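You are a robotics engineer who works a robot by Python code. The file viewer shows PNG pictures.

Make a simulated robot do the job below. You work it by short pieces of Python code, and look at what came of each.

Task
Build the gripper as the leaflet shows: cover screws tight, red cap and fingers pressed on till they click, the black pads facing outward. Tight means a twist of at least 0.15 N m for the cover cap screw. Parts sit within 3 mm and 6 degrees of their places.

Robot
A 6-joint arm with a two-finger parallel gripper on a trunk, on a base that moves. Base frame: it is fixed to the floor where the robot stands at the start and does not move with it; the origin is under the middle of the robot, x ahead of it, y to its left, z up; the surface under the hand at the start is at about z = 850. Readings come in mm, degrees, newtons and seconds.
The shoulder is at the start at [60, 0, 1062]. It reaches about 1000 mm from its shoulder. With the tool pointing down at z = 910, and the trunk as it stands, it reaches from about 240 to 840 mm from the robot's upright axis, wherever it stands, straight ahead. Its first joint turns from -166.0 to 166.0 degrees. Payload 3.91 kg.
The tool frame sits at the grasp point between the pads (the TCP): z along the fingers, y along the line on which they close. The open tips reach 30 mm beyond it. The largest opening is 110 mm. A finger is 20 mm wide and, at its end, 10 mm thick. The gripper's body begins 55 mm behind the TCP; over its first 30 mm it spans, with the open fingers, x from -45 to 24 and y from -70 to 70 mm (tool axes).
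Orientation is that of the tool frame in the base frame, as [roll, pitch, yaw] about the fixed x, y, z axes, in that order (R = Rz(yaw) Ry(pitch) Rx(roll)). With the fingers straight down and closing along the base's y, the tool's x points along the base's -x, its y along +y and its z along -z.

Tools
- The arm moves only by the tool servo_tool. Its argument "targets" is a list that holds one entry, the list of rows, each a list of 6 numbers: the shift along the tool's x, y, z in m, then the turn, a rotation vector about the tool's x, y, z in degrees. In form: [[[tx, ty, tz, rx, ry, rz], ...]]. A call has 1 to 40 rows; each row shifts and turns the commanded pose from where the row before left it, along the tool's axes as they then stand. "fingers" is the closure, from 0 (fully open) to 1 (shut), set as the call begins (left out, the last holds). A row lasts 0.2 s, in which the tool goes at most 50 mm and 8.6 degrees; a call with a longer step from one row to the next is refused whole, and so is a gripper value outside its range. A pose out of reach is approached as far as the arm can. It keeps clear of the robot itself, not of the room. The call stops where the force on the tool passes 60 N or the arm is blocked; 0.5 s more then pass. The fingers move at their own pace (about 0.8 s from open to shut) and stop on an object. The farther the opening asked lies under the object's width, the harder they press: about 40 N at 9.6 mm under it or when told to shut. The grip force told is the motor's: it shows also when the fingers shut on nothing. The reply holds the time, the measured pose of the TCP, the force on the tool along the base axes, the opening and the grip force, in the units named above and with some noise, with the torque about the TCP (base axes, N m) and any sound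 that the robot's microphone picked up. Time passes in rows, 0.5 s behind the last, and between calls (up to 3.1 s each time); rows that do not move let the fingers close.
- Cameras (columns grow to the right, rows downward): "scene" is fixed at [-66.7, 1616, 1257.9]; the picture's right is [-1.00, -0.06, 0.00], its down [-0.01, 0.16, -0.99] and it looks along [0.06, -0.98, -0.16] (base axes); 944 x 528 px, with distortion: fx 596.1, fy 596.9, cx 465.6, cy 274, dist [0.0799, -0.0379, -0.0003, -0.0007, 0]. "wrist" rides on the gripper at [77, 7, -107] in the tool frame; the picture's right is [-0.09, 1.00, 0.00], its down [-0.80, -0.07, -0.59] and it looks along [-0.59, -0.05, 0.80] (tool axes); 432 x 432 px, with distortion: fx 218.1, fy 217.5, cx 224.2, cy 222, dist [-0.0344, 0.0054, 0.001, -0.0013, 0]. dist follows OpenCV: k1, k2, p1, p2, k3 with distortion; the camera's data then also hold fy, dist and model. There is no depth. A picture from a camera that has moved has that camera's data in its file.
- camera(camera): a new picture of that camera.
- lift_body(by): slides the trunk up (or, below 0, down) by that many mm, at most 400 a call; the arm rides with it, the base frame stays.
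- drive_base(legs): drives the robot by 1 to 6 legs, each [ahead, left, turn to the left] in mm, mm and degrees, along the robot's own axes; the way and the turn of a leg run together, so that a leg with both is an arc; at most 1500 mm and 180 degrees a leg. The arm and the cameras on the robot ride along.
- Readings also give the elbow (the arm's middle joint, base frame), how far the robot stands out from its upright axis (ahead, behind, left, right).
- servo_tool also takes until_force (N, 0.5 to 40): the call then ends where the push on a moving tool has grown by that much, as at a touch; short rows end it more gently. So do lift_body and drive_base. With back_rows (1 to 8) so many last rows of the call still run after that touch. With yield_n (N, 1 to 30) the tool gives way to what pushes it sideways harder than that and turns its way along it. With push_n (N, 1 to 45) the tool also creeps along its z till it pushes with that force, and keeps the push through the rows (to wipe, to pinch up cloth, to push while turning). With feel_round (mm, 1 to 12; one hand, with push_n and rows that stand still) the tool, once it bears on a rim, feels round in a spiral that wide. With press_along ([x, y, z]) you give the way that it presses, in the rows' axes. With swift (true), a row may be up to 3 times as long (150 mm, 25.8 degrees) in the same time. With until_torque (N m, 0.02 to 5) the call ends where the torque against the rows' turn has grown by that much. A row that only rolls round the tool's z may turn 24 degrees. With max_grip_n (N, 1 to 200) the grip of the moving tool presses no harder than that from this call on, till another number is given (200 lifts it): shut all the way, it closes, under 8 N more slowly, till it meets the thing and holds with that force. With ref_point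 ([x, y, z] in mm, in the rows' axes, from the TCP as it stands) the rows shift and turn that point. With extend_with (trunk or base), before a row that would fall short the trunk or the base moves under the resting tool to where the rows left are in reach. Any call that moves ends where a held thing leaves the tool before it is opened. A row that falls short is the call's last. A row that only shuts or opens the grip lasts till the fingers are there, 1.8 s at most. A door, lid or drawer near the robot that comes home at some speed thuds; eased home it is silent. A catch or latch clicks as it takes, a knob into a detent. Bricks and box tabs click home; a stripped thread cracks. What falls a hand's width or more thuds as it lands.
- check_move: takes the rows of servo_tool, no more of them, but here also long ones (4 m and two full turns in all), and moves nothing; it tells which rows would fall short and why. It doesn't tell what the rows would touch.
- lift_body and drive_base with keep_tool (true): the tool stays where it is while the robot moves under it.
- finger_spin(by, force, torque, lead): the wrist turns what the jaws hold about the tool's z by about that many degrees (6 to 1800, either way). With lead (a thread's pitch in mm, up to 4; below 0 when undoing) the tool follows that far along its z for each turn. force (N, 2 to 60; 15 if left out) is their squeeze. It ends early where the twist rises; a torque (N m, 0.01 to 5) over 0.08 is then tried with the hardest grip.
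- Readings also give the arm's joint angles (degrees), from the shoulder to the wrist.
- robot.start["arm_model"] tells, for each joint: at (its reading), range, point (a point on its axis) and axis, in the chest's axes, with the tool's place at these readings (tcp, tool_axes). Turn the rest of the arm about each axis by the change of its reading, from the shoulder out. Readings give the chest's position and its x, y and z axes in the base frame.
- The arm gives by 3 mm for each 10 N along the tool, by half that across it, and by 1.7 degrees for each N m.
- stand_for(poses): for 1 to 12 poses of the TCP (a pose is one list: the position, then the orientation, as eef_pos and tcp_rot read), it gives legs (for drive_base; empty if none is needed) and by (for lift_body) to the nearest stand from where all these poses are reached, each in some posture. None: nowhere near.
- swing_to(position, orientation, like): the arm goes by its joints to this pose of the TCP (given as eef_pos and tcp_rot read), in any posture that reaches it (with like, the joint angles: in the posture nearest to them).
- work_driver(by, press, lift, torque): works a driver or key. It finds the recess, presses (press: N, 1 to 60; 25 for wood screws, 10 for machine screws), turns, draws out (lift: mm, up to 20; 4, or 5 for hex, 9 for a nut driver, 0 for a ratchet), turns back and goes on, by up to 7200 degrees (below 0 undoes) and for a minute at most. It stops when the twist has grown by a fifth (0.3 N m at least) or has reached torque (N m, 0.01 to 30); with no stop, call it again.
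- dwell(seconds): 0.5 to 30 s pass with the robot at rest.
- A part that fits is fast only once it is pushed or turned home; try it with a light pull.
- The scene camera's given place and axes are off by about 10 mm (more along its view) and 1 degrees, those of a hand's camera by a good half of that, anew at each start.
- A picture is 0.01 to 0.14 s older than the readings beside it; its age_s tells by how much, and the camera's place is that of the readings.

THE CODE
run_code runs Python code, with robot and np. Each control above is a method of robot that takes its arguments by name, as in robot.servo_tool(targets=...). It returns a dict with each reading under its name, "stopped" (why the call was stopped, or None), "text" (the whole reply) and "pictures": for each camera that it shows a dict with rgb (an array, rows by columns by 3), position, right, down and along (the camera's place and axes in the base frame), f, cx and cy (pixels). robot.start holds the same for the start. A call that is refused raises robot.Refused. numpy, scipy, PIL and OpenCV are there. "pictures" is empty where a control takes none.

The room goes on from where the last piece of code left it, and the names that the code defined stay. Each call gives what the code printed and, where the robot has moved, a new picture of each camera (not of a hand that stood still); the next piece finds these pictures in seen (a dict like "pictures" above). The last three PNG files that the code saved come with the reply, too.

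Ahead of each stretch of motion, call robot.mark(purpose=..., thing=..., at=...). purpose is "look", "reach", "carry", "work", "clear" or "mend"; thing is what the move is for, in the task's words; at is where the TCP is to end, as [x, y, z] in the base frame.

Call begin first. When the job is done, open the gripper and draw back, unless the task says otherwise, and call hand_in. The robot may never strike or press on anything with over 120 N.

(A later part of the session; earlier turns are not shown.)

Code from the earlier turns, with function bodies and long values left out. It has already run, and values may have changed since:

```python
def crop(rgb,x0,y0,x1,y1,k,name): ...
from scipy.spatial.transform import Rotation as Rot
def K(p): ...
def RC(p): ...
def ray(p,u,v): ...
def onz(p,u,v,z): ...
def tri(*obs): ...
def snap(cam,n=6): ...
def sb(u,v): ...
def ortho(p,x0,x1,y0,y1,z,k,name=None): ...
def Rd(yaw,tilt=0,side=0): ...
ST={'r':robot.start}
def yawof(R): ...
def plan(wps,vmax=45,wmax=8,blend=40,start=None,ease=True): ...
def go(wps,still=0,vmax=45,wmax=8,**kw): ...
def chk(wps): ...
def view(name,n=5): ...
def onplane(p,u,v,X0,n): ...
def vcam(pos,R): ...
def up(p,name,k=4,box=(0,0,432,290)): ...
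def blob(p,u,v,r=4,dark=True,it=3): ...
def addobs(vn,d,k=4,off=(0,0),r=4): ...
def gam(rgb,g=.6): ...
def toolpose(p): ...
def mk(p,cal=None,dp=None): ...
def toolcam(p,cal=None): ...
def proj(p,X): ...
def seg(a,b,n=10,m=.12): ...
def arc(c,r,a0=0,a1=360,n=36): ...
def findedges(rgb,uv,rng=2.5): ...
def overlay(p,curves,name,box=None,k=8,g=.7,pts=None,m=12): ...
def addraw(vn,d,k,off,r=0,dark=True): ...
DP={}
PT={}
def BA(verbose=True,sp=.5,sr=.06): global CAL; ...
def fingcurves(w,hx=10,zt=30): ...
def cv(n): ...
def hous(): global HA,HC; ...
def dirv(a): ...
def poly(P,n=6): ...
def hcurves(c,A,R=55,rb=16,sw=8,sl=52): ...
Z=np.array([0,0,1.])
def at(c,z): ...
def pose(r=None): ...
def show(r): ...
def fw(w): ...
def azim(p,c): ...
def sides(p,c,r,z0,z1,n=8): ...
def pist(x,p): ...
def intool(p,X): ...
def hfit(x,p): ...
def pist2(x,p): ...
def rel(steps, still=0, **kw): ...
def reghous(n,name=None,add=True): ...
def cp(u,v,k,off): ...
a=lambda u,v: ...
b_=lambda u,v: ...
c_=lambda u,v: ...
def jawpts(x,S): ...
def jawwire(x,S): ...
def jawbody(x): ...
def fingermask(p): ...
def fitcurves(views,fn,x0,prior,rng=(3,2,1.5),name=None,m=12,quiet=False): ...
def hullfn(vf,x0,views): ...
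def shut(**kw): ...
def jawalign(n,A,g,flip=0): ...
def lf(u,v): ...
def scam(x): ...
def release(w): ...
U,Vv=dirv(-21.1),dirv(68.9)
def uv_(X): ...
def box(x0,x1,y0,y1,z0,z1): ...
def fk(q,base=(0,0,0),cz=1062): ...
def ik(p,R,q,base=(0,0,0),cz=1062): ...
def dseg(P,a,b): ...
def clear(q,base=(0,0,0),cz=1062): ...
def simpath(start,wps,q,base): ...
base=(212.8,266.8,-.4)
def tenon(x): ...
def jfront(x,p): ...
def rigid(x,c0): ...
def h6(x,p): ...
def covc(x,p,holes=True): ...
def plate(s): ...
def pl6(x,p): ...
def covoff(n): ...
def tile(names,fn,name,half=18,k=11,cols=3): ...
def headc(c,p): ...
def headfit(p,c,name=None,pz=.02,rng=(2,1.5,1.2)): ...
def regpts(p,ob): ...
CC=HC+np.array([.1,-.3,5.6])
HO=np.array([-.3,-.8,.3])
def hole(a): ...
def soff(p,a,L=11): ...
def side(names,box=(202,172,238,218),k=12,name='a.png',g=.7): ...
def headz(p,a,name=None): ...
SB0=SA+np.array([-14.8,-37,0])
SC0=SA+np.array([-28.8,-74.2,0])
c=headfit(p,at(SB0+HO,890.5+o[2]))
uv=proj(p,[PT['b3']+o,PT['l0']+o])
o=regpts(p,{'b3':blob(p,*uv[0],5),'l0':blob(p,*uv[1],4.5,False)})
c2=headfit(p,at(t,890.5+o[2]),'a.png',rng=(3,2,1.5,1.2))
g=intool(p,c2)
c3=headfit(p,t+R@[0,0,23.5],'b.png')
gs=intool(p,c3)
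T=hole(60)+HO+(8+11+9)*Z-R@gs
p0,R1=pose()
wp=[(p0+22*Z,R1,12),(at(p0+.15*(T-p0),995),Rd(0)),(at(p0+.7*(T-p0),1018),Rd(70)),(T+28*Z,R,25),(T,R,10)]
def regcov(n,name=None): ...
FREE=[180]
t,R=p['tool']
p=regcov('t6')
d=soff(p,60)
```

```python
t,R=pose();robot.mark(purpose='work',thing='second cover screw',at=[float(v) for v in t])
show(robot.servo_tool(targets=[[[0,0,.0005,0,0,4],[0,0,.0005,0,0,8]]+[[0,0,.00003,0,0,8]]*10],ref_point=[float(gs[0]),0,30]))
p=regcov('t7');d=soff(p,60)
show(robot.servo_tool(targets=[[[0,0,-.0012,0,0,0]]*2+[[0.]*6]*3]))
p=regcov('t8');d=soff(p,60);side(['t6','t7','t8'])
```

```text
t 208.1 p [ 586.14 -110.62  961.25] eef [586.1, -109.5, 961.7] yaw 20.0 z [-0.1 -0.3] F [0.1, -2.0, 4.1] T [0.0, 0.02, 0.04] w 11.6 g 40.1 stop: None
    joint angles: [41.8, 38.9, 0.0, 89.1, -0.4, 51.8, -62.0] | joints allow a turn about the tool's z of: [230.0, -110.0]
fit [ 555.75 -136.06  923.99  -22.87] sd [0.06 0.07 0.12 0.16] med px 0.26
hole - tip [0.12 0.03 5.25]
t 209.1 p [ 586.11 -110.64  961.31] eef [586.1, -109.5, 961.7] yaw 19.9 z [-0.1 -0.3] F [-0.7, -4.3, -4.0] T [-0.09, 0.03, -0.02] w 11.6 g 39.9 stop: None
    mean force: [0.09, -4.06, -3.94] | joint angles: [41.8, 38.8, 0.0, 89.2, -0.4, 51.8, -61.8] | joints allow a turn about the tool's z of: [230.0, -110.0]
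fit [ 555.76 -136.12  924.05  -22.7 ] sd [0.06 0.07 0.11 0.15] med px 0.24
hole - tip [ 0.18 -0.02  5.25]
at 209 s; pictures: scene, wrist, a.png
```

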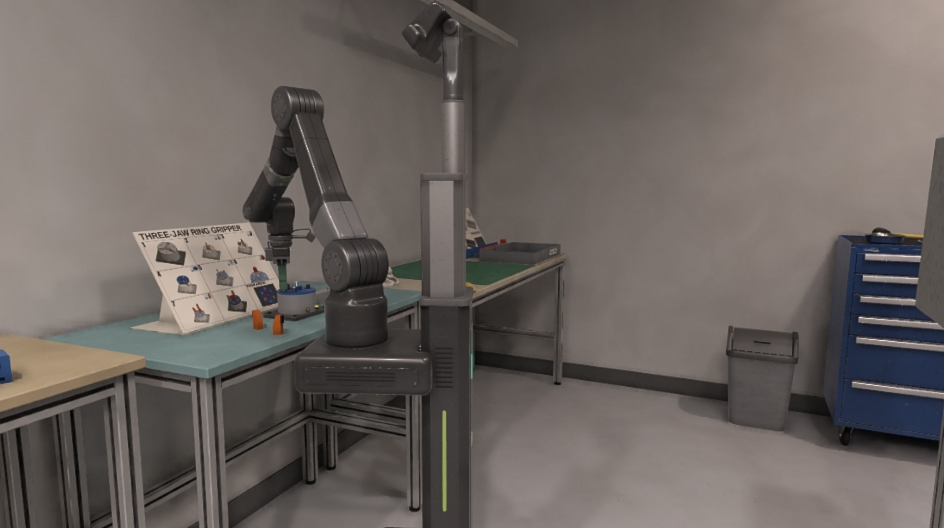

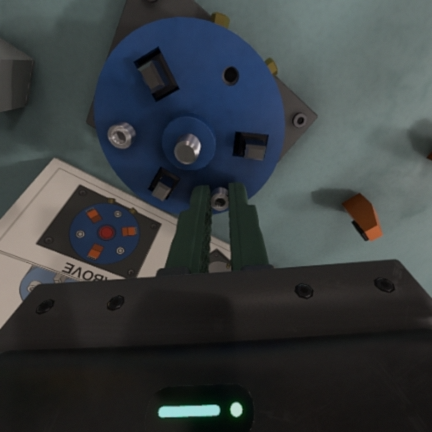

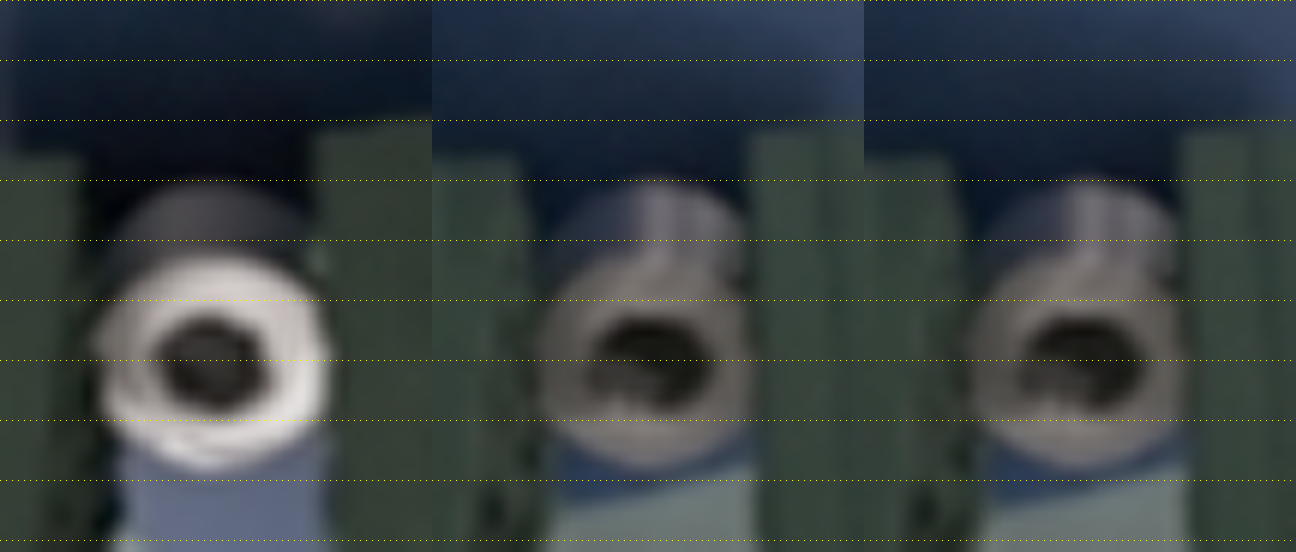

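```python
def regcov(n,name=None,new=True):
    if new: view(n)
    DP.pop(n,None);p=cv(n)
    def fn(x,p):
        c=np.array(x[:3]);a0=azim(p,c)
        return [arc(c,56,a0+65,a0+295,50),arc(c-5.6*Z,56,a0-40,a0+40,14) if np.linalg.norm((p['position']-c)[:2])>56 else arc(c,56,a0-50,a0+50,18)]
    x=fitcurves([p],fn,CC+HO,[3,3,2],rng=(6,3,2,1.5),name=name);DP[n]=np.r_[CC-x[:3],0,0,0];return cv(n)
p=regcov('t8',new=False);overlay(p,covc(np.r_[CC,HA],p),'a.png')
t,R=pose();robot.mark(purpose='clear',thing='second cover screw',at=[float(v) for v in at(t,992)])
release(24)
Rb=Rd(HA+90);T=SC0+[-.5,-.5,42]
robot.mark(purpose='reach',thing='third cover screw',at=[float(v) for v in SC0+23.5*Z])
wp=[(at(t,992),R,20),((568,-200,1010),Rd(42)),(at(T+25*Vv,985),Rb),(T,Rb,20)]
simpath(pose(),wp,np.array(ST['r']['joint angles']),base)
go(wp,still=2)
view('u1');p=cv('u1');overlay(p,headc(SC0+HO,p)+[arc(SB0-8*Z+HO,4.4)],'b.png',m=25)
```

```text
fit [ 556.34 -136.18  923.67] sd [0.03 0.04 0.09] med px 0.09
a.png box (81, 36, 290, 227) k 5
13 rows {'fing': 91, 'neck': 141, 'fore': 130, 'mid': 187, 'cam': 194, 'body': 99} umax 714 
 qmin [  42.   37.    0.   46.   -0.   53. -131.] qmax [ 62.  63.   0.  89.  -0.  74. -62.] maxstep 10.8
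t 213.4 p [ 526.59 -370.73  931.9 ] eef [525.5, -370.8, 931.4] yaw 68.9 z [0.1 0.3] F [-0.9, -0.6, -0.1] T [0.0, -0.03, 0.01] w 24.3 g 0.1 stop: None
    mean force: [-0.14, -0.09, -0.26] | joint angles: [62.4, 62.4, 0.0, 46.9, 0.2, 70.8, -131.8] | joints allow a turn about the tool's z of: [300.0, -40.0]
b.png box (182, 151, 252, 255) k 11
at 213 s; pictures: scene, wrist, a.png, b.png
```

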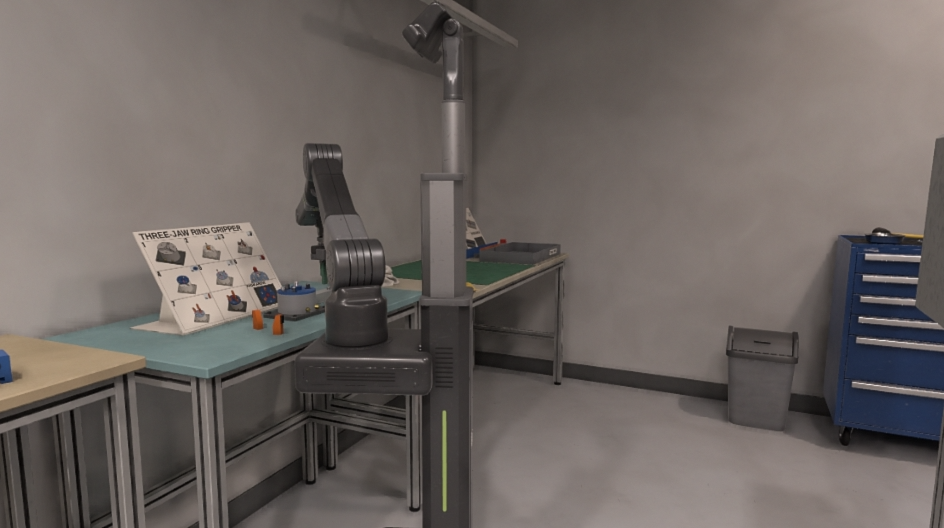

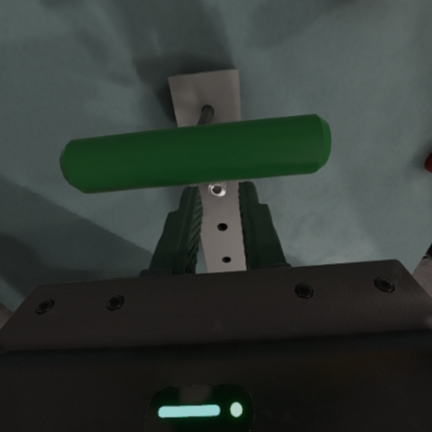

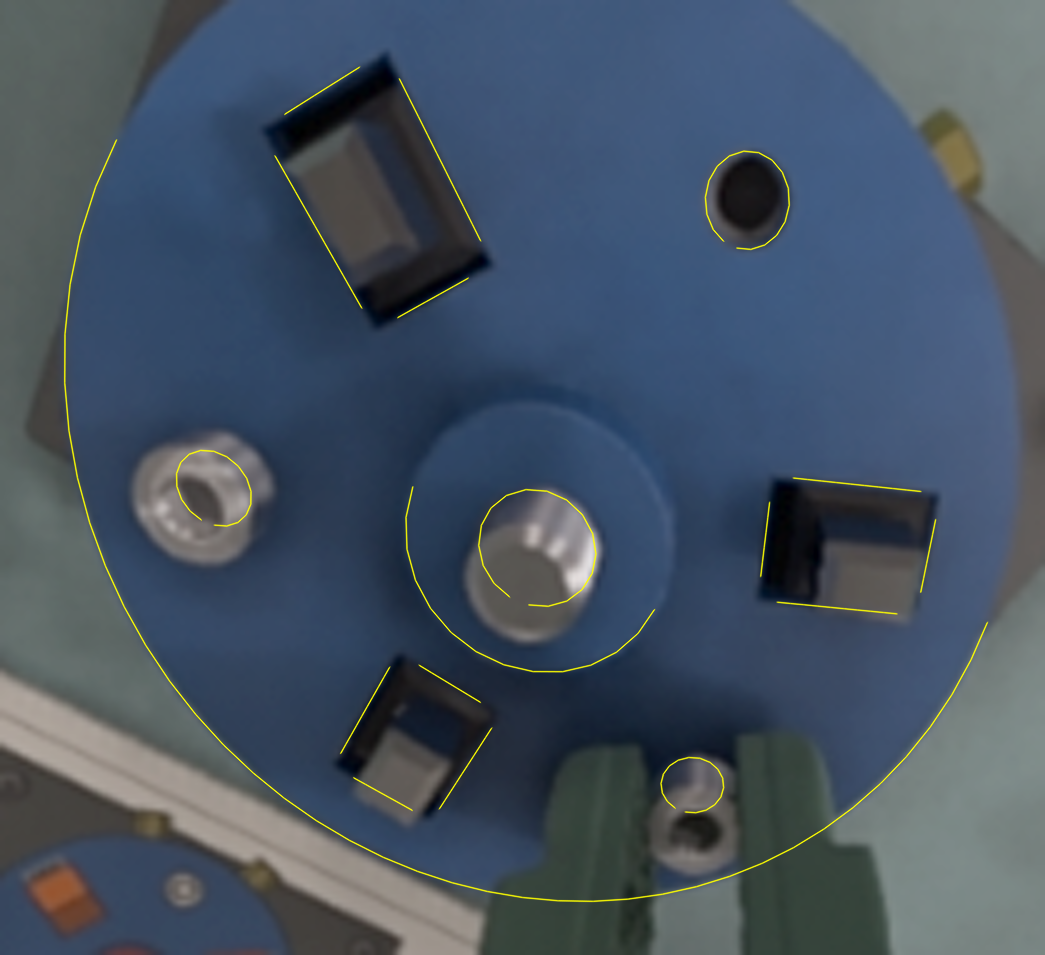

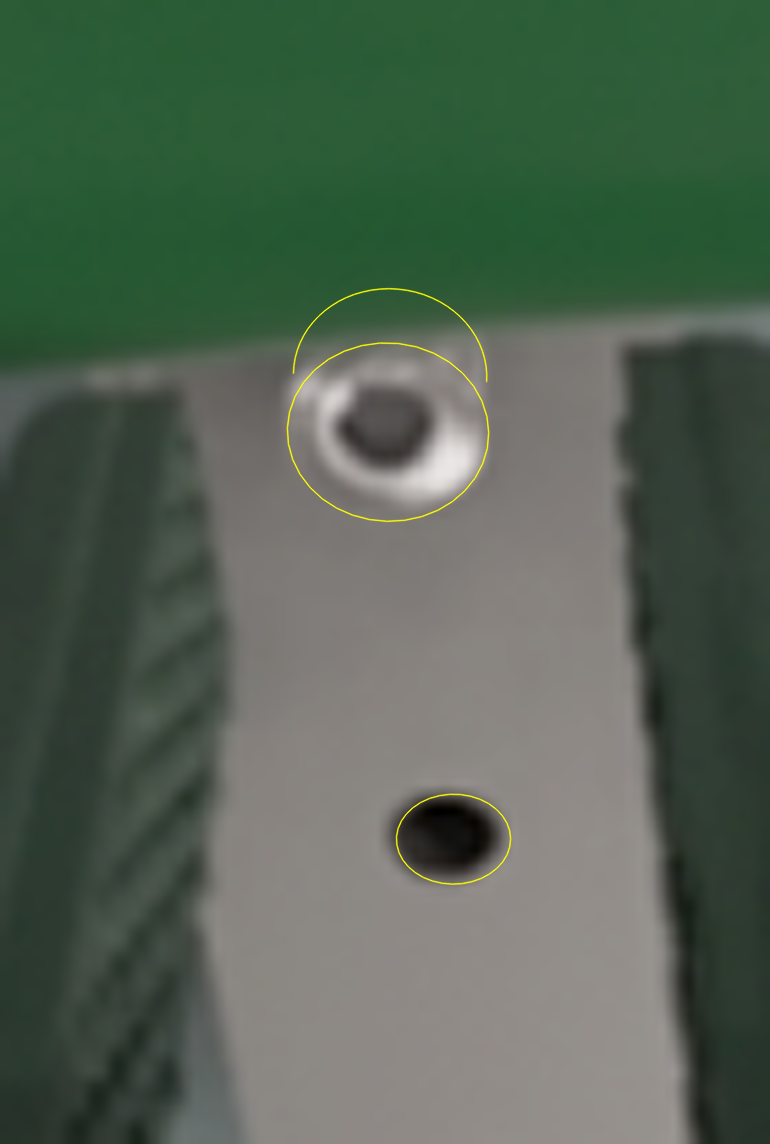

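```python
c=onz(p,*blob(p,*cp(386,426,11,(182,151)),6),890.8);print(c)
pt=cv('t1');print('holeA t1',onz(pt,*blob(pt,273,179,8),882.8));hA=onz(p,*blob(p,226.5,260,6),882.8);hB=onz(p,*blob(p,222,226.5,7),882.8);print(hA,hB,np.linalg.norm(hA-hB))
t,R=p['tool'];d=c+23.5*Z-t;print(d)
rel([(d[0]*.8,d[1]*.8,d[2]*.6,2),(0,0,d[2]*.4,2)],still=1,until_force=6)
view('u2');p=cv('u2');t,R=p['tool'];uv=proj(p,[hB])[0];hB2=onz(p,*blob(p,*uv,7.5),882.8);c2=c+hB2-hB;g=intool(p,c2);print(g)
d=R@np.array([g[0]*.5,g[1]*.6,(g[2]-23.5)*.5])
rel([(d[0],d[1],d[2],1)],still=3,fingers=1)
```

```text
[ 528.92 -371.01  890.8 ]
holeA t1 [ 556.5  -296.35  882.8 ]
[ 557.86 -296.71  882.8 ] [ 543.46 -333.92  882.8 ] 39.89541947521197
[  2.33  -0.27 -17.6 ]
t 214.7 p [ 528.63 -371.19  914.75] eef [528.3, -369.6, 915.2] yaw 69.0 z [0.  0.3] F [0.7, -0.2, 1.1] T [-0.01, 0.01, 0.0] w 24.3 g 0.1 stop: None
    joint angles: [62.1, 63.7, 0.0, 47.3, 0.2, 69.3, -131.5] | joints allow a turn about the tool's z of: [300.0, -40.0]
[ 1.63  0.18 23.94]
t 216.2 p [ 527.96 -371.55  914.62] eef [527.7, -369.5, 913.3] yaw 69.0 z [0.1 0.5] F [-0.1, 0.2, -0.7] T [-0.02, 0.02, 0.0] w 12.1 g 39.5 stop: None
    mean force: [-0.05, 0.04, -0.04] | joint angles: [62.2, 63.9, 0.0, 47.0, 0.2, 69.4, -131.6] | joints allow a turn about the tool's z of: [300.0, -40.0]
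at 216 s; pictures: scene, wrist
```

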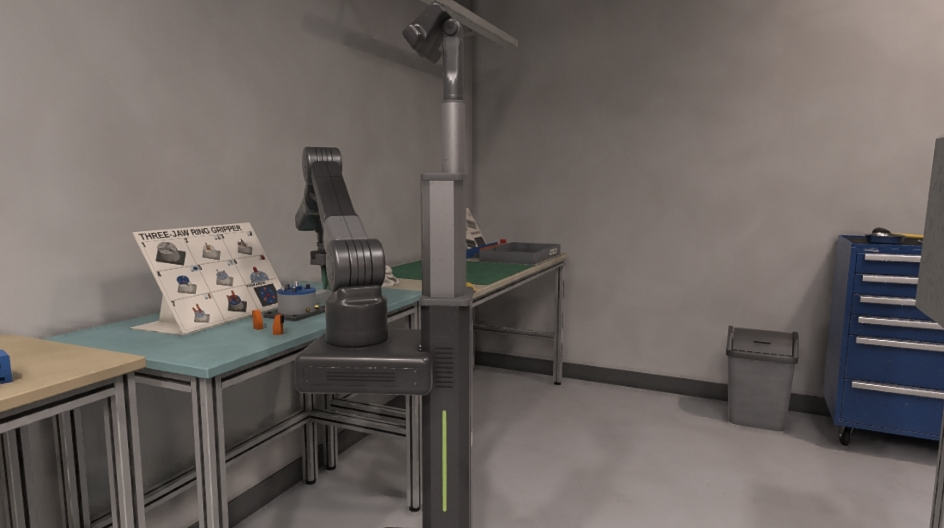

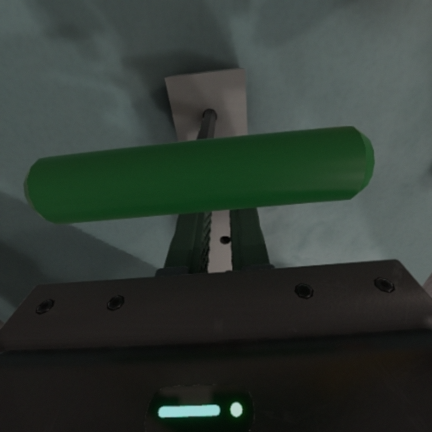

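```python
view('u3')
gs=np.array([.7,0,23.6]);R=Rd(HA+90);T=hole(180)+HO+(8+11+9)*Z-R@gs
robot.mark(purpose='carry',thing='third cover screw',at=[float(v) for v in T-14*Z])
p0,R1=pose()
wp=[(p0+22*Z,R1,12),(at(p0+.15*(T-p0),990),R),(at(p0+.7*(T-p0),1010),R),(T+24*Z,R,25),(T,R,10)]
go(wp,still=2)
p=regcov('u4');t,R=p['tool'];gs=intool(p,headfit(p,t+R@gs,'a.png'));print(gs);d=soff(p,180)
rel([(d[0]*.8,d[1]*.8,(d[2]+2.5),3)],still=2)
p=regcov('u5');d=soff(p,180)
t,R=p['tool'];overlay(p,[arc(t+R@(gs+[0,0,19]),3.7,yawof(R)+90,yawof(R)+270)]+[arc(hole(180),4.4)],'b.png',m=22)
```

```text
t 219.5 p [ 518.97 -121.63  976.31] eef [519.7, -118.3, 976.1] yaw 68.9 z [ 0.  -0.1] F [0.0, -0.1, 0.0] T [0.02, 0.02, -0.03] w 12.1 g 39.9 stop: None
    mean force: [0.15, -0.39, -0.24] | joint angles: [48.7, 34.4, 0.0, 94.0, 0.0, 51.5, -118.0] | joints allow a turn about the tool's z of: [290.0, -50.0]
fit [ 555.69 -135.83  923.65] sd [0.1  0.06 0.17] med px 0.13
fit [ 519.89 -121.22  952.46] sd [0.1  0.12 0.02] med px 0.17
a.png box (192, 170, 245, 226) k 14
[-0.3 -0.4 23.6]
hole - tip [ -1.19   0.42 -10.06]
t 220.6 p [ 518.98 -119.65  967.1 ] eef [518.4, -117.2, 968.7] yaw 68.9 z [ 0.2 -0.3] F [-0.4, -0.6, 1.1] T [-0.04, -0.01, 0.01] w 12.1 g 40.6 stop: None
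    mean force: [0.04, -1.24, -0.21] | joint angles: [48.6, 35.1, 0.0, 94.7, -0.1, 50.0, -117.9] | joints allow a turn about the tool's z of: [290.0, -50.0]
fit [ 556.66 -135.5   923.18] sd [0.09 0.06 0.14] med px 0.12
hole - tip [-0.35 -1.08 -1.32]
b.png box (190, 158, 247, 213) k 14
at 221 s; pictures: scene, wrist, a.png, b.png
```

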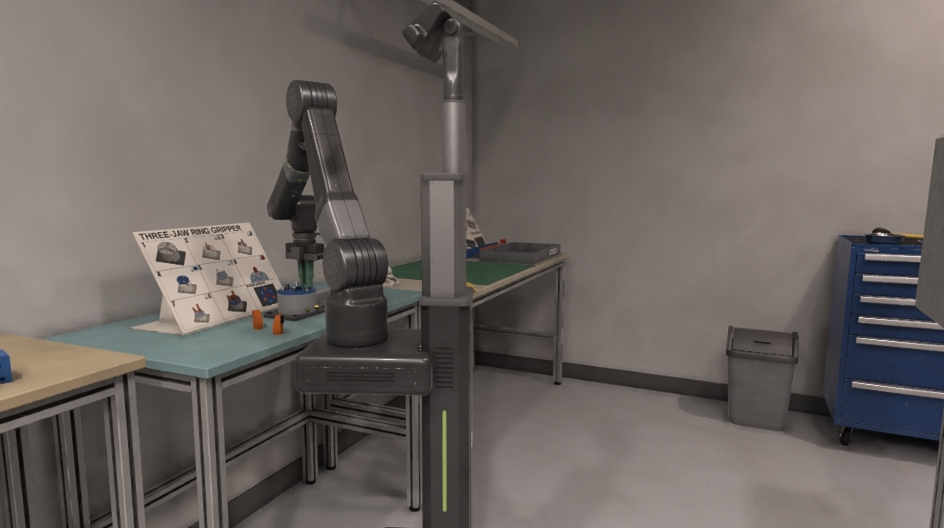

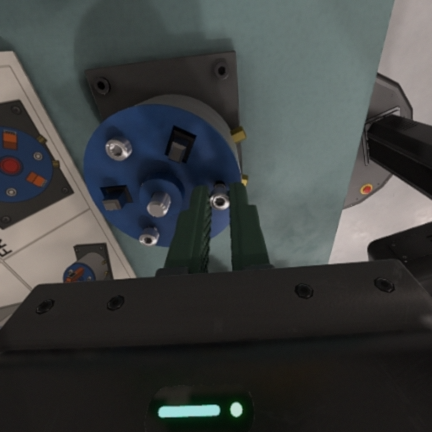

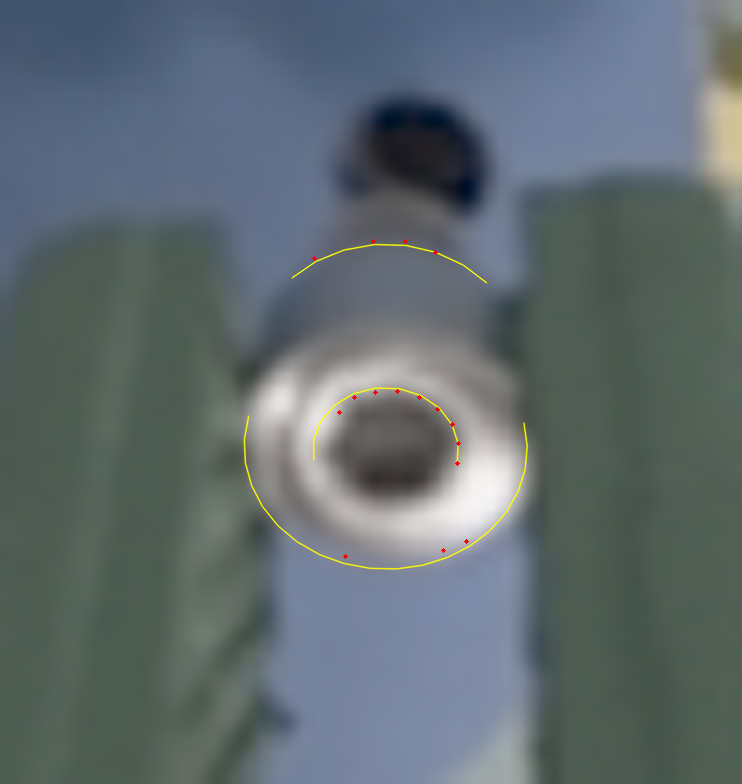

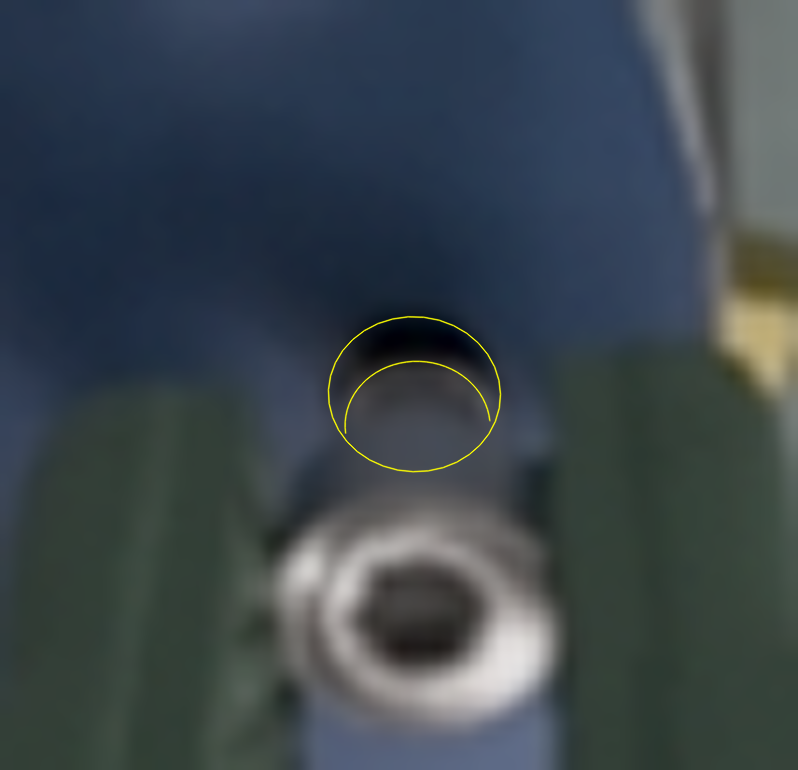

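```python
rel([(-.35,-.95,0,2),(0,0,-9,6)],until_force=4)
p=regcov('u6');d=soff(p,180)
if d[2]>3.6:
    t,R=pose();robot.mark(purpose='work',thing='third cover screw',at=[float(v) for v in t])
    show(robot.servo_tool(targets=[[[0,0,.0005,0,0,4],[0,0,.0005,0,0,8]]+[[0,0,.00003,0,0,7.8]]*10]))
    r=show(robot.servo_tool(targets=[[[0,0,-.0012,0,0,0]]*2+[[0.]*6]*3]))
    p=regcov('u7');d=soff(p,180);side(['u5','u6','u7'])
```

```text
t 222.5 p [ 517.17 -119.96  961.19] eef [518.1, -119.6, 961.9] yaw 69.0 z [0.  0.1] F [0.0, 2.9, 0.7] T [0.07, 0.06, 0.01] w 12.1 g 40.2 stop: stopped in row 7: the force on the tool changed by as much as was asked; the commanded pose now lies on the row's line, as far along as the tool got
    joint angles: [48.9, 36.0, 0.0, 94.5, 0.1, 49.6, -118.2] | joints allow a turn about the tool's z of: [290.0, -50.0] | stopped in row 7: the force on the tool changed by as much as was asked; the commanded pose now lies on the row's line, as far along as the tool got
fit [ 555.37 -134.27  923.66] sd [0.1  0.05 0.13] med px 0.12
hole - tip [0.28 0.16 5.08]
t 225.3 p [ 518.4  -121.29  960.56] eef [518.4, -120.1, 961.6] yaw -21.6 z [ 0.  -0.2] F [-0.2, -3.1, 1.1] T [-0.03, 0.07, -0.04] w 12.1 g 39.7 stop: None
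    joint angles: [48.7, 35.9, 0.0, 94.8, -0.2, 49.1, -27.4] | joints allow a turn about the tool's z of: [200.0, -140.0]
t 226.3 p [ 518.26 -121.89  960.34] eef [519.6, -118.7, 960.8] yaw -21.4 z [-0.1 -0.1] F [-1.4, -1.8, -4.5] T [-0.04, 0.04, -0.05] w 12.1 g 39.8 stop: None
    mean force: [-1.53, -1.3, -3.84] | joint angles: [48.8, 35.9, 0.0, 94.7, -0.1, 49.2, -27.6] | joints allow a turn about the tool's z of: [200.0, -140.0]
fit [ 556.09 -137.2   923.31] sd [0.08 0.07 0.16] med px 0.10
hole - tip [ 0.36 -0.05  5.56]
at 226 s; pictures: scene, wrist, a.png
```

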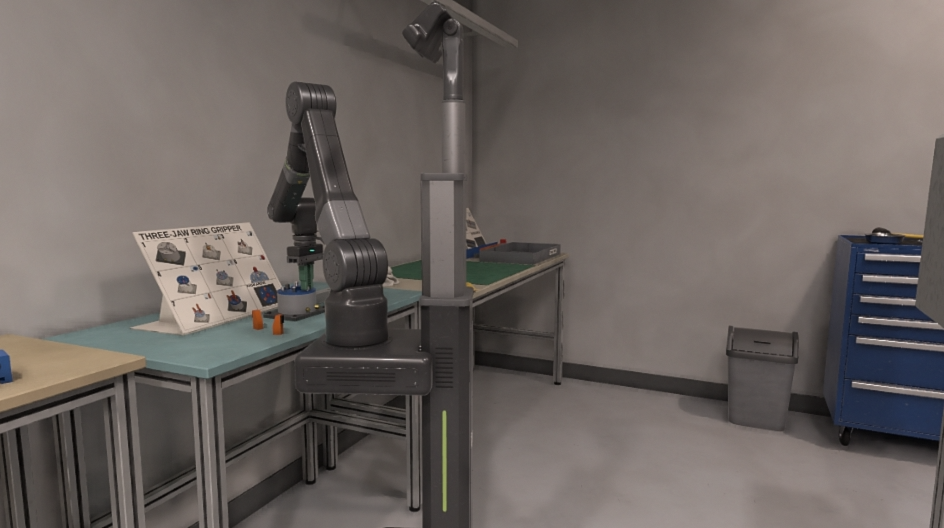

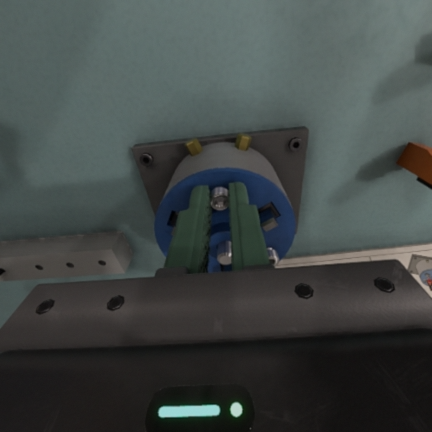

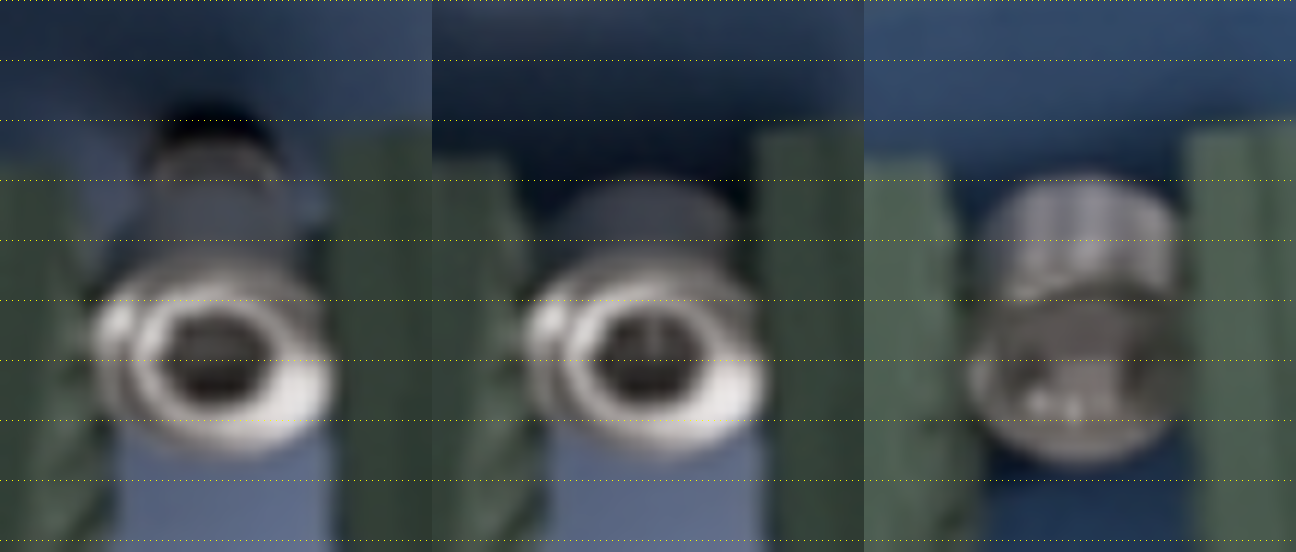

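```python
def cylsil(p,a,b,r,n=12):
    ax=(b-a)/np.linalg.norm(b-a);v=p['position']-a;v=v-ax*(v@ax);D=np.linalg.norm(v);v/=D;w=np.cross(ax,v);c=r/D;s=np.sqrt(max(0,1-c*c))
    return [seg(a+r*(c*v+k*s*w),b+r*(c*v+k*s*w),n,0) for k in(1,-1)]
def keyframe(x):
    c=np.array(x[:3]);Rk=Rot.from_euler('ZYX',x[3:6],degrees=True).as_matrix();return c,Rk[:,0],Rk[:,2]
def keyc(x,p):
    c,e,n=keyframe(x);r,L=x[6:8];cs=cylsil(p,c-n*72,c-n*(58 if abs(yawof(p['tool'][1])-69)<10 else 25),3.2)
    cs+=cylsil(p,c-e*(L-4),c+e*(L-4),r,24)
    if abs(yawof(p['tool'][1])-69)<10:
        v=p['position']-c;v-=e*(v@e);v/=np.linalg.norm(v);w=np.cross(e,v);a=np.radians(np.linspace(-45,45,8))[:,None]
        cs+=[c+s*e*L+(r-2)*(np.cos(a)*v+np.sin(a)*w) for s in(1,-1)]
    return cs
HAo=np.array([557.8,-296.3,882.8])
for n,uv,r_,H in[('u1',(222,226.5),7,HAo-40*Vv),('u2',None,7.5,HAo-40*Vv),('t1',(273,179),8,HAo),('t3',(280,192),8.5,HAo)]:
    DP.pop(n,None);q=cv(n);uv=uv or proj(q,[H])[0];DP[n]=np.r_[H-onz(q,*blob(q,*uv,r_),882.8),0,0,0];print(n,DP[n])
vs=[cv(n) for n in('u1','u2','t1','t3','p1')]
q=vs[0];c0=onplane(q,199,153,np.array([511,-417.6,0]),Vv);print(c0)
xk=fitcurves(vs,keyc,[*c0,HA,0,0,9,40],[4,4,4,3,2,2,1,3],rng=(8,5,3,2),name='a.png')
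c,e,n=keyframe(xk);print('shaft at block',c-n*(c[2]-882.8),n*57.3)
overlay(vs[2],keyc(xk,vs[2]),'b.png',box=(0,150,130,310),k=7)
```

```text
u1 [-0.06  0.3   0.    0.    0.    0.  ]
u2 [0.98 1.82 0.   0.   0.   0.  ]
t1 [1.3  0.05 0.   0.   0.   0.  ]
t3 [ 0.99 -0.01  0.    0.    0.    0.  ]
[ 509.43 -416.99  960.44]
fit [ 511.51 -416.72  960.3   -20.97    0.14    0.18    8.71   39.68] sd [0.05 0.02 0.04 0.04 0.07 0.06 0.01 0.05] med px 0.44
a.png box (48, 99, 340, 205) k 4
shaft at block [ 511.42 -416.43  882.8 ] [ 0.07 -0.22 57.3 ]
b.png box (0, 150, 130, 310) k 7
at 226 s; pictures: a.png, b.png
```

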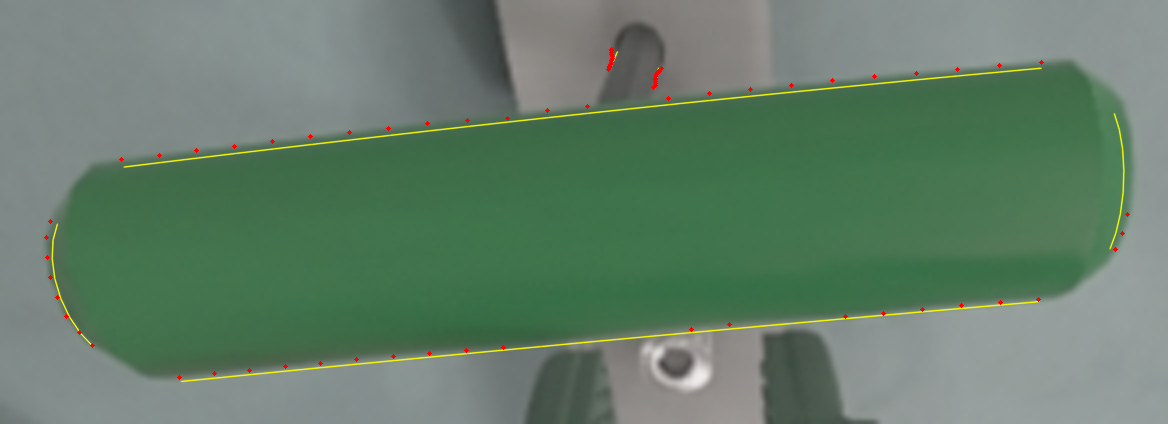

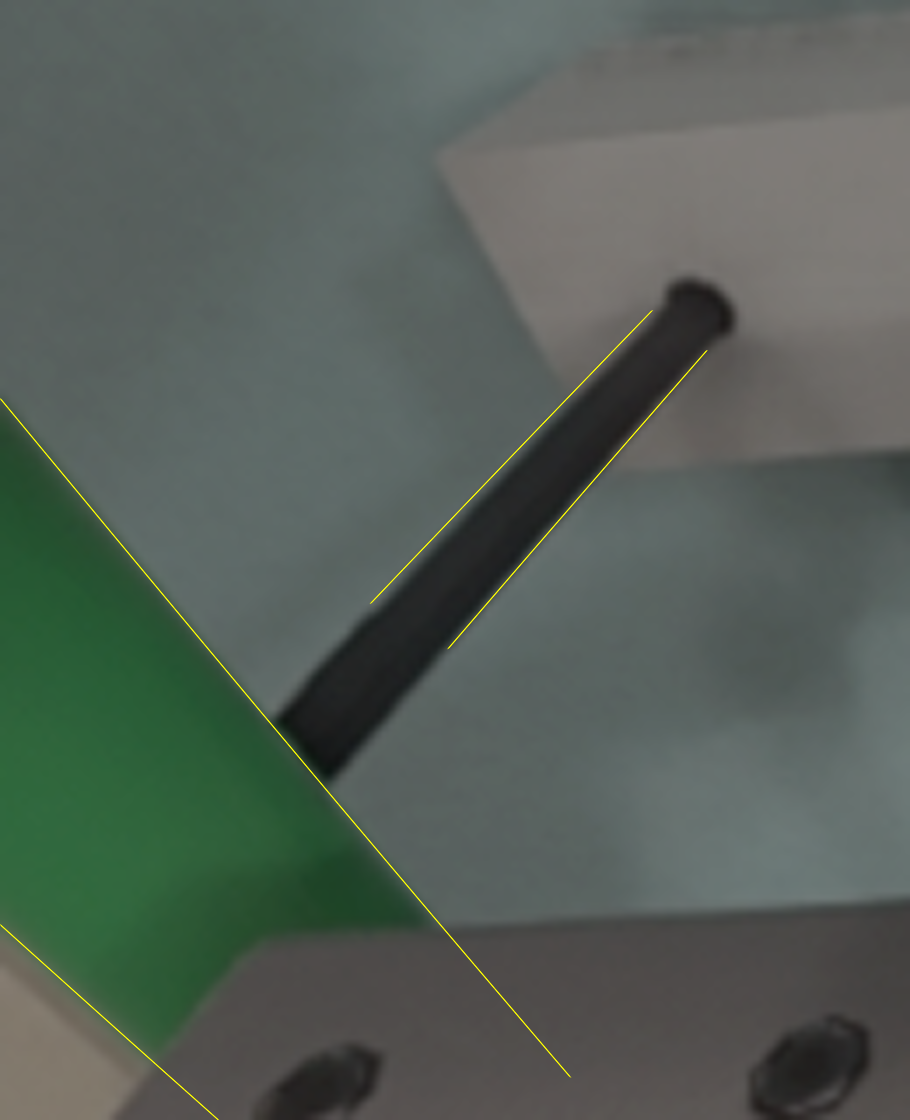

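```python
KC=np.array([511.5,-416.8,960.5])
t,R=pose();robot.mark(purpose='clear',thing='third cover screw',at=[float(v) for v in at(t,992)])
release(26)
Rk=Rd(-21);T=at(KC+[-.5,-.6,0],1012)
robot.mark(purpose='reach',thing='hex key',at=[float(v) for v in KC-16*Z])
wp=[(at(t,992),R,20),((516,-190,1030),Rk),(at(T+[0,35,0],1032),Rk),(T,Rk,25)]
go(wp,still=2,fingers=fw(36))
view('v1');p=cv('v1');overlay(p,keyc(xk,p)+[arc(HAo-80*Vv,4.2),arc(HAo-40*Vv,4.2),arc(HAo,4.2)],'a.png',m=25)
```

```text
t 231.0 p [ 513.94 -414.33 1014.38] eef [515.1, -414.7, 1014.0] yaw -20.9 z [-0.1  0. ] F [0.1, -0.2, -0.2] T [-0.01, 0.02, 0.01] w 36.2 g 0.1 stop: None
    mean force: [-0.22, 0.48, -0.27] | joint angles: [64.7, 63.4, 0.0, 31.2, 0.0, 85.3, -44.2] | joints allow a turn about the tool's z of: [210.0, -120.0]
a.png box (171, 103, 371, 244) k 6
at 231 s; pictures: scene, wrist, a.png
```

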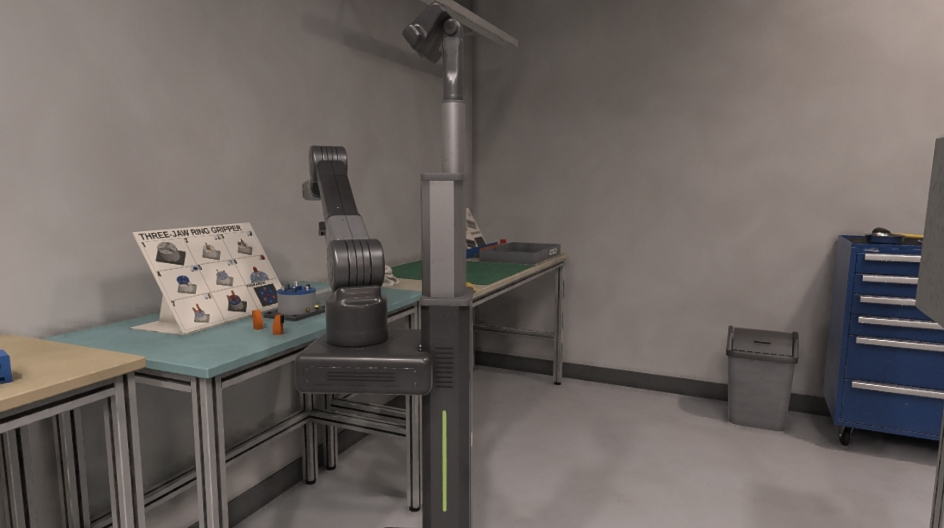

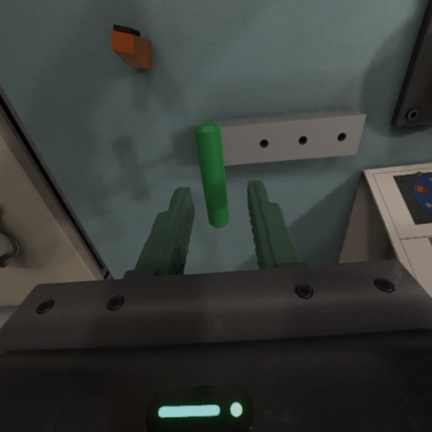

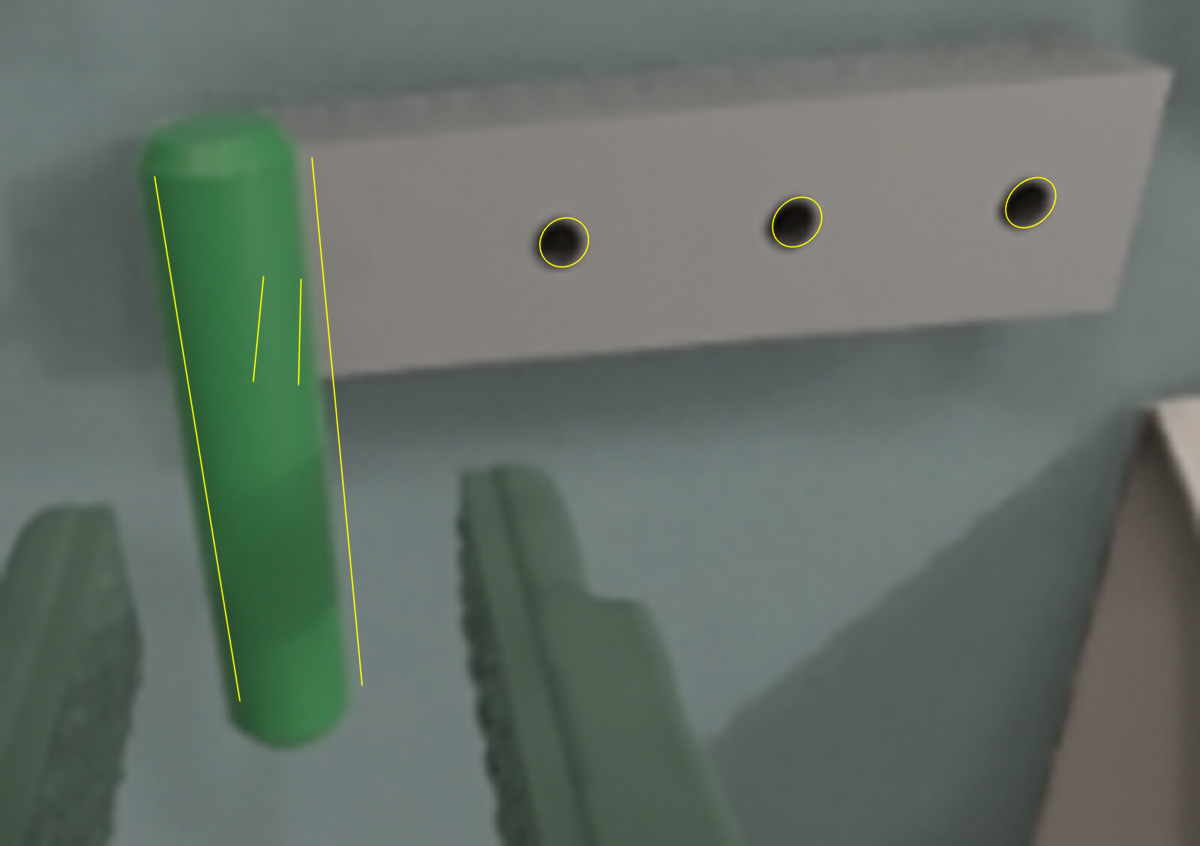

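```python
def regblock(n,new=True):
    if new: view(n)
    DP.pop(n,None);p=cv(n);H=[HAo-k*Vv for k in(0,40,80)]
    x=fitcurves([p],lambda x,p:[arc(h+x,4.3,0,340,18) for h in H],HO*0,[2,2,1.5],rng=(5,3,2,1.5));DP[n]=np.r_[-x,0,0,0];return cv(n)
def handlefit(p,c0,name=None):
    def fn(x,p):
        c=np.array(x[:3]);e=dirv(x[3]);return cylsil(p,c-e*36,c+e*36,9,24)
    return fitcurves([p],fn,[*c0,-21],[2,2,.5,1],rng=(6,3,2),name=name)
p=regblock('v1',False);x=handlefit(p,KC);t,R=p['tool'];d=KC+((x[:3]-KC)@Vv)*Vv*.7-16*Z-t;print(d)
rel([(d[0]*.8,d[1]*.8,-15,2),(0,0,d[2]+23,3),(0,0,-8,2)],still=1)
p=regblock('v2');x=handlefit(p,KC,'a.png');t,R=p['tool'];print(intool(p,KC),intool(p,x[:3]),x[3]-yawof(R))
overlay(p,keyc(xk,p),'b.png',m=25)
```

```text
fit [ 0.12 -0.95 -0.38] sd [0.21 0.12 0.48] med px 0.15
fit [ 511.03 -418.23  954.42  -21.3 ] sd [1.99 0.78 0.68 0.1 ] med px 0.10
[ -2.71  -4.4  -70.27]
t 232.7 p [ 508.89 -419.81  943.67] eef [510.3, -419.1, 943.5] yaw -20.9 z [-0. -0.] F [-0.7, -0.1, -0.6] T [0.0, 0.02, 0.01] w 36.2 g 0.1 stop: None
    joint angles: [65.2, 67.6, 0.0, 34.1, 0.0, 78.2, -44.7] | joints allow a turn about the tool's z of: [210.0, -120.0]
fit [-1.02 -0.7  -0.34] sd [0.15 0.09 0.23] med px 0.08
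fit [ 511.21 -417.59  959.2   -20.96] sd [1.91 0.73 0.29 0.12] med px 0.12
a.png box (180, 161, 255, 302) k 8
[ -0.66   2.72 -16.49] [ -0.67   1.87 -15.19] -0.0983122731090802
b.png box (169, 150, 269, 315) k 7
at 233 s; pictures: scene, wrist, a.png, b.png
```

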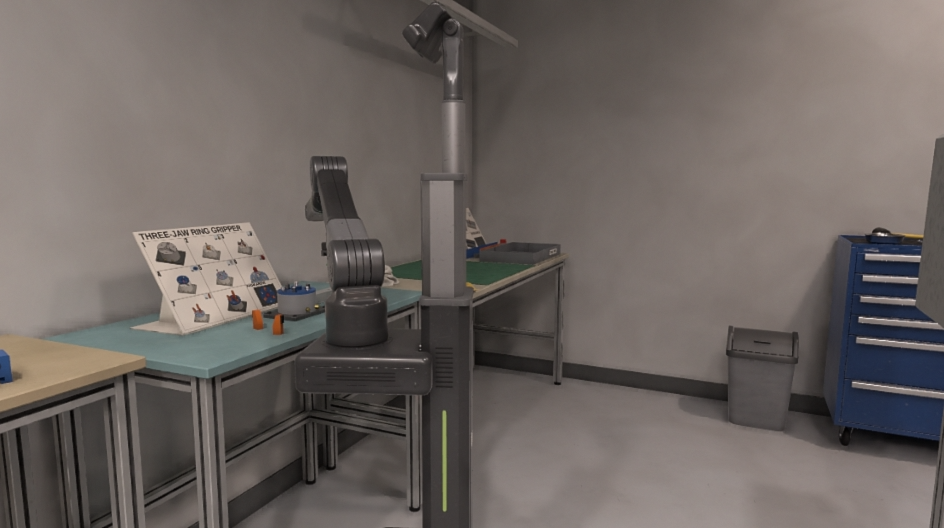

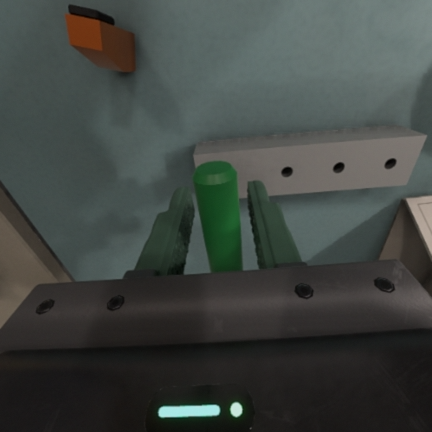

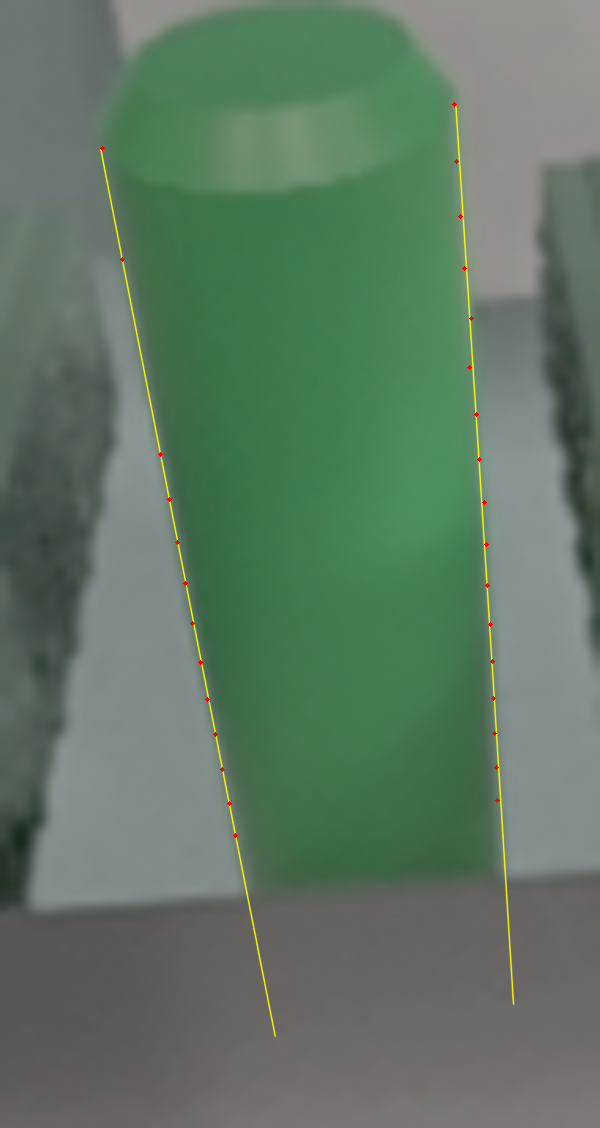

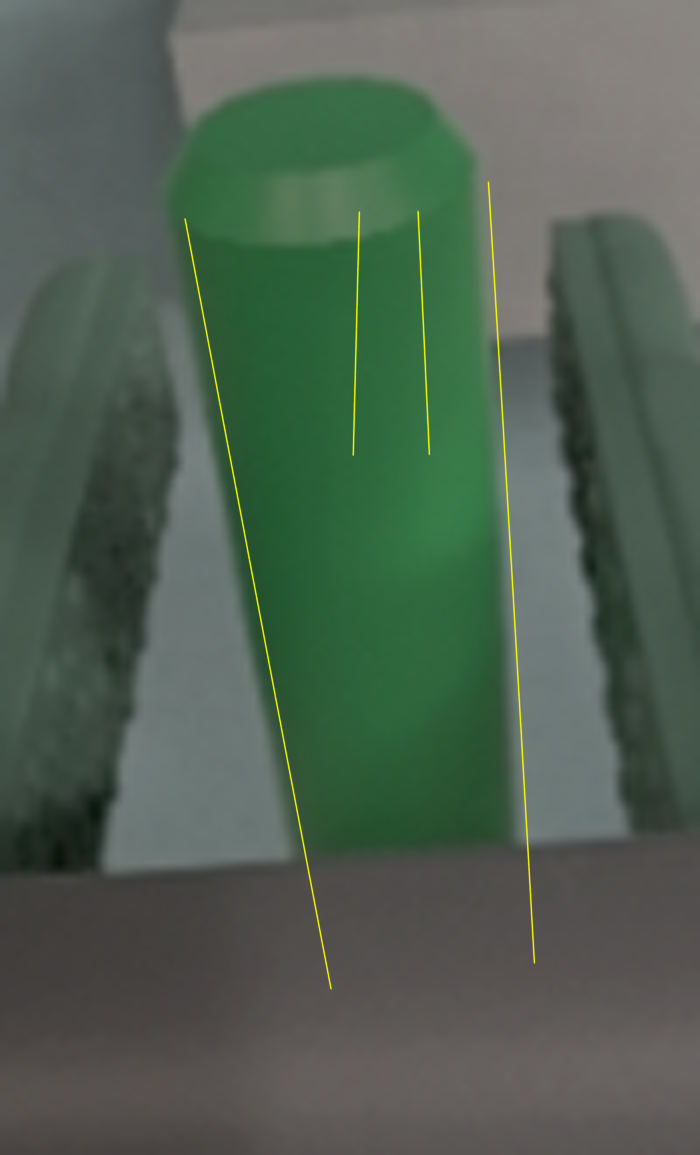

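```python
dd=2.1*Vv+.5*U
rel([(dd[0],dd[1],-6,2),(0,0,-5,1)],still=1)
p=regblock('v3');x=handlefit(p,KC);t,R=p['tool'];g=intool(p,KC);print(g,intool(p,x[:3]))
dd=R@np.array([g[0]*.6,(g[1]-.3)*.7,0])
rel([(dd[0],dd[1],0,1)],still=4,fingers=1)
p=regblock('v4');x=handlefit(p,KC,'a.png');t,R=p['tool'];g=intool(p,KC);print(g,intool(p,x[:3]));KEYPOSE=(t.copy(),R.copy())
```

```text
t 233.7 p [ 511.   -418.76  933.  ] eef [511.8, -417.8, 933.4] yaw -20.9 z [-0.2 -0. ] F [0.2, 0.2, 0.1] T [0.01, 0.0, 0.01] w 36.2 g 0.0 stop: None
    joint angles: [65.1, 68.0, 0.0, 35.0, 0.0, 76.9, -44.5] | joints allow a turn about the tool's z of: [210.0, -120.0]
fit [-0.22 -1.63 -0.48] sd [0.14 0.08 0.2 ] med px 0.05
fit [ 511.23 -417.55  960.14  -20.85] sd [1.91 0.73 0.3  0.16] med px 0.10
[ -0.07   0.38 -27.02] [ -0.09  -0.42 -26.66]
t 235.3 p [ 510.89 -417.59  933.26] eef [511.4, -417.8, 933.6] yaw -20.9 z [-0.1 -0.1] F [-0.6, 0.7, 0.8] T [-0.01, 0.02, 0.01] w 16.4 g 39.7 stop: None
    mean force: [0.02, 0.29, 0.68] | joint angles: [65.1, 67.9, 0.0, 35.2, -0.1, 76.7, -44.5] | joints allow a turn about the tool's z of: [210.0, -120.0]
fit [-0.03 -0.38 -0.17] sd [0.14 0.08 0.2 ] med px 0.06
numpy/_core/fromnumeric.py:3860: RuntimeWarning: Mean of empty slice.
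  return _methods._mean(a, axis=axis, dtype=dtype,
numpy/_core/_methods.py:144: RuntimeWarning: invalid value encountered in scalar divide
  ret = ret.dtype.type(ret / rcount)
fit [ 511.5 -416.8  960.5  -21. ] sd [2.  2.  0.5 1. ] med px nan
a.png box (172, 174, 254, 320) k 8
[ -0.38   0.52 -27.07] [ -0.38   0.52 -27.07]
at 235 s; pictures: scene, wrist, a.png
```

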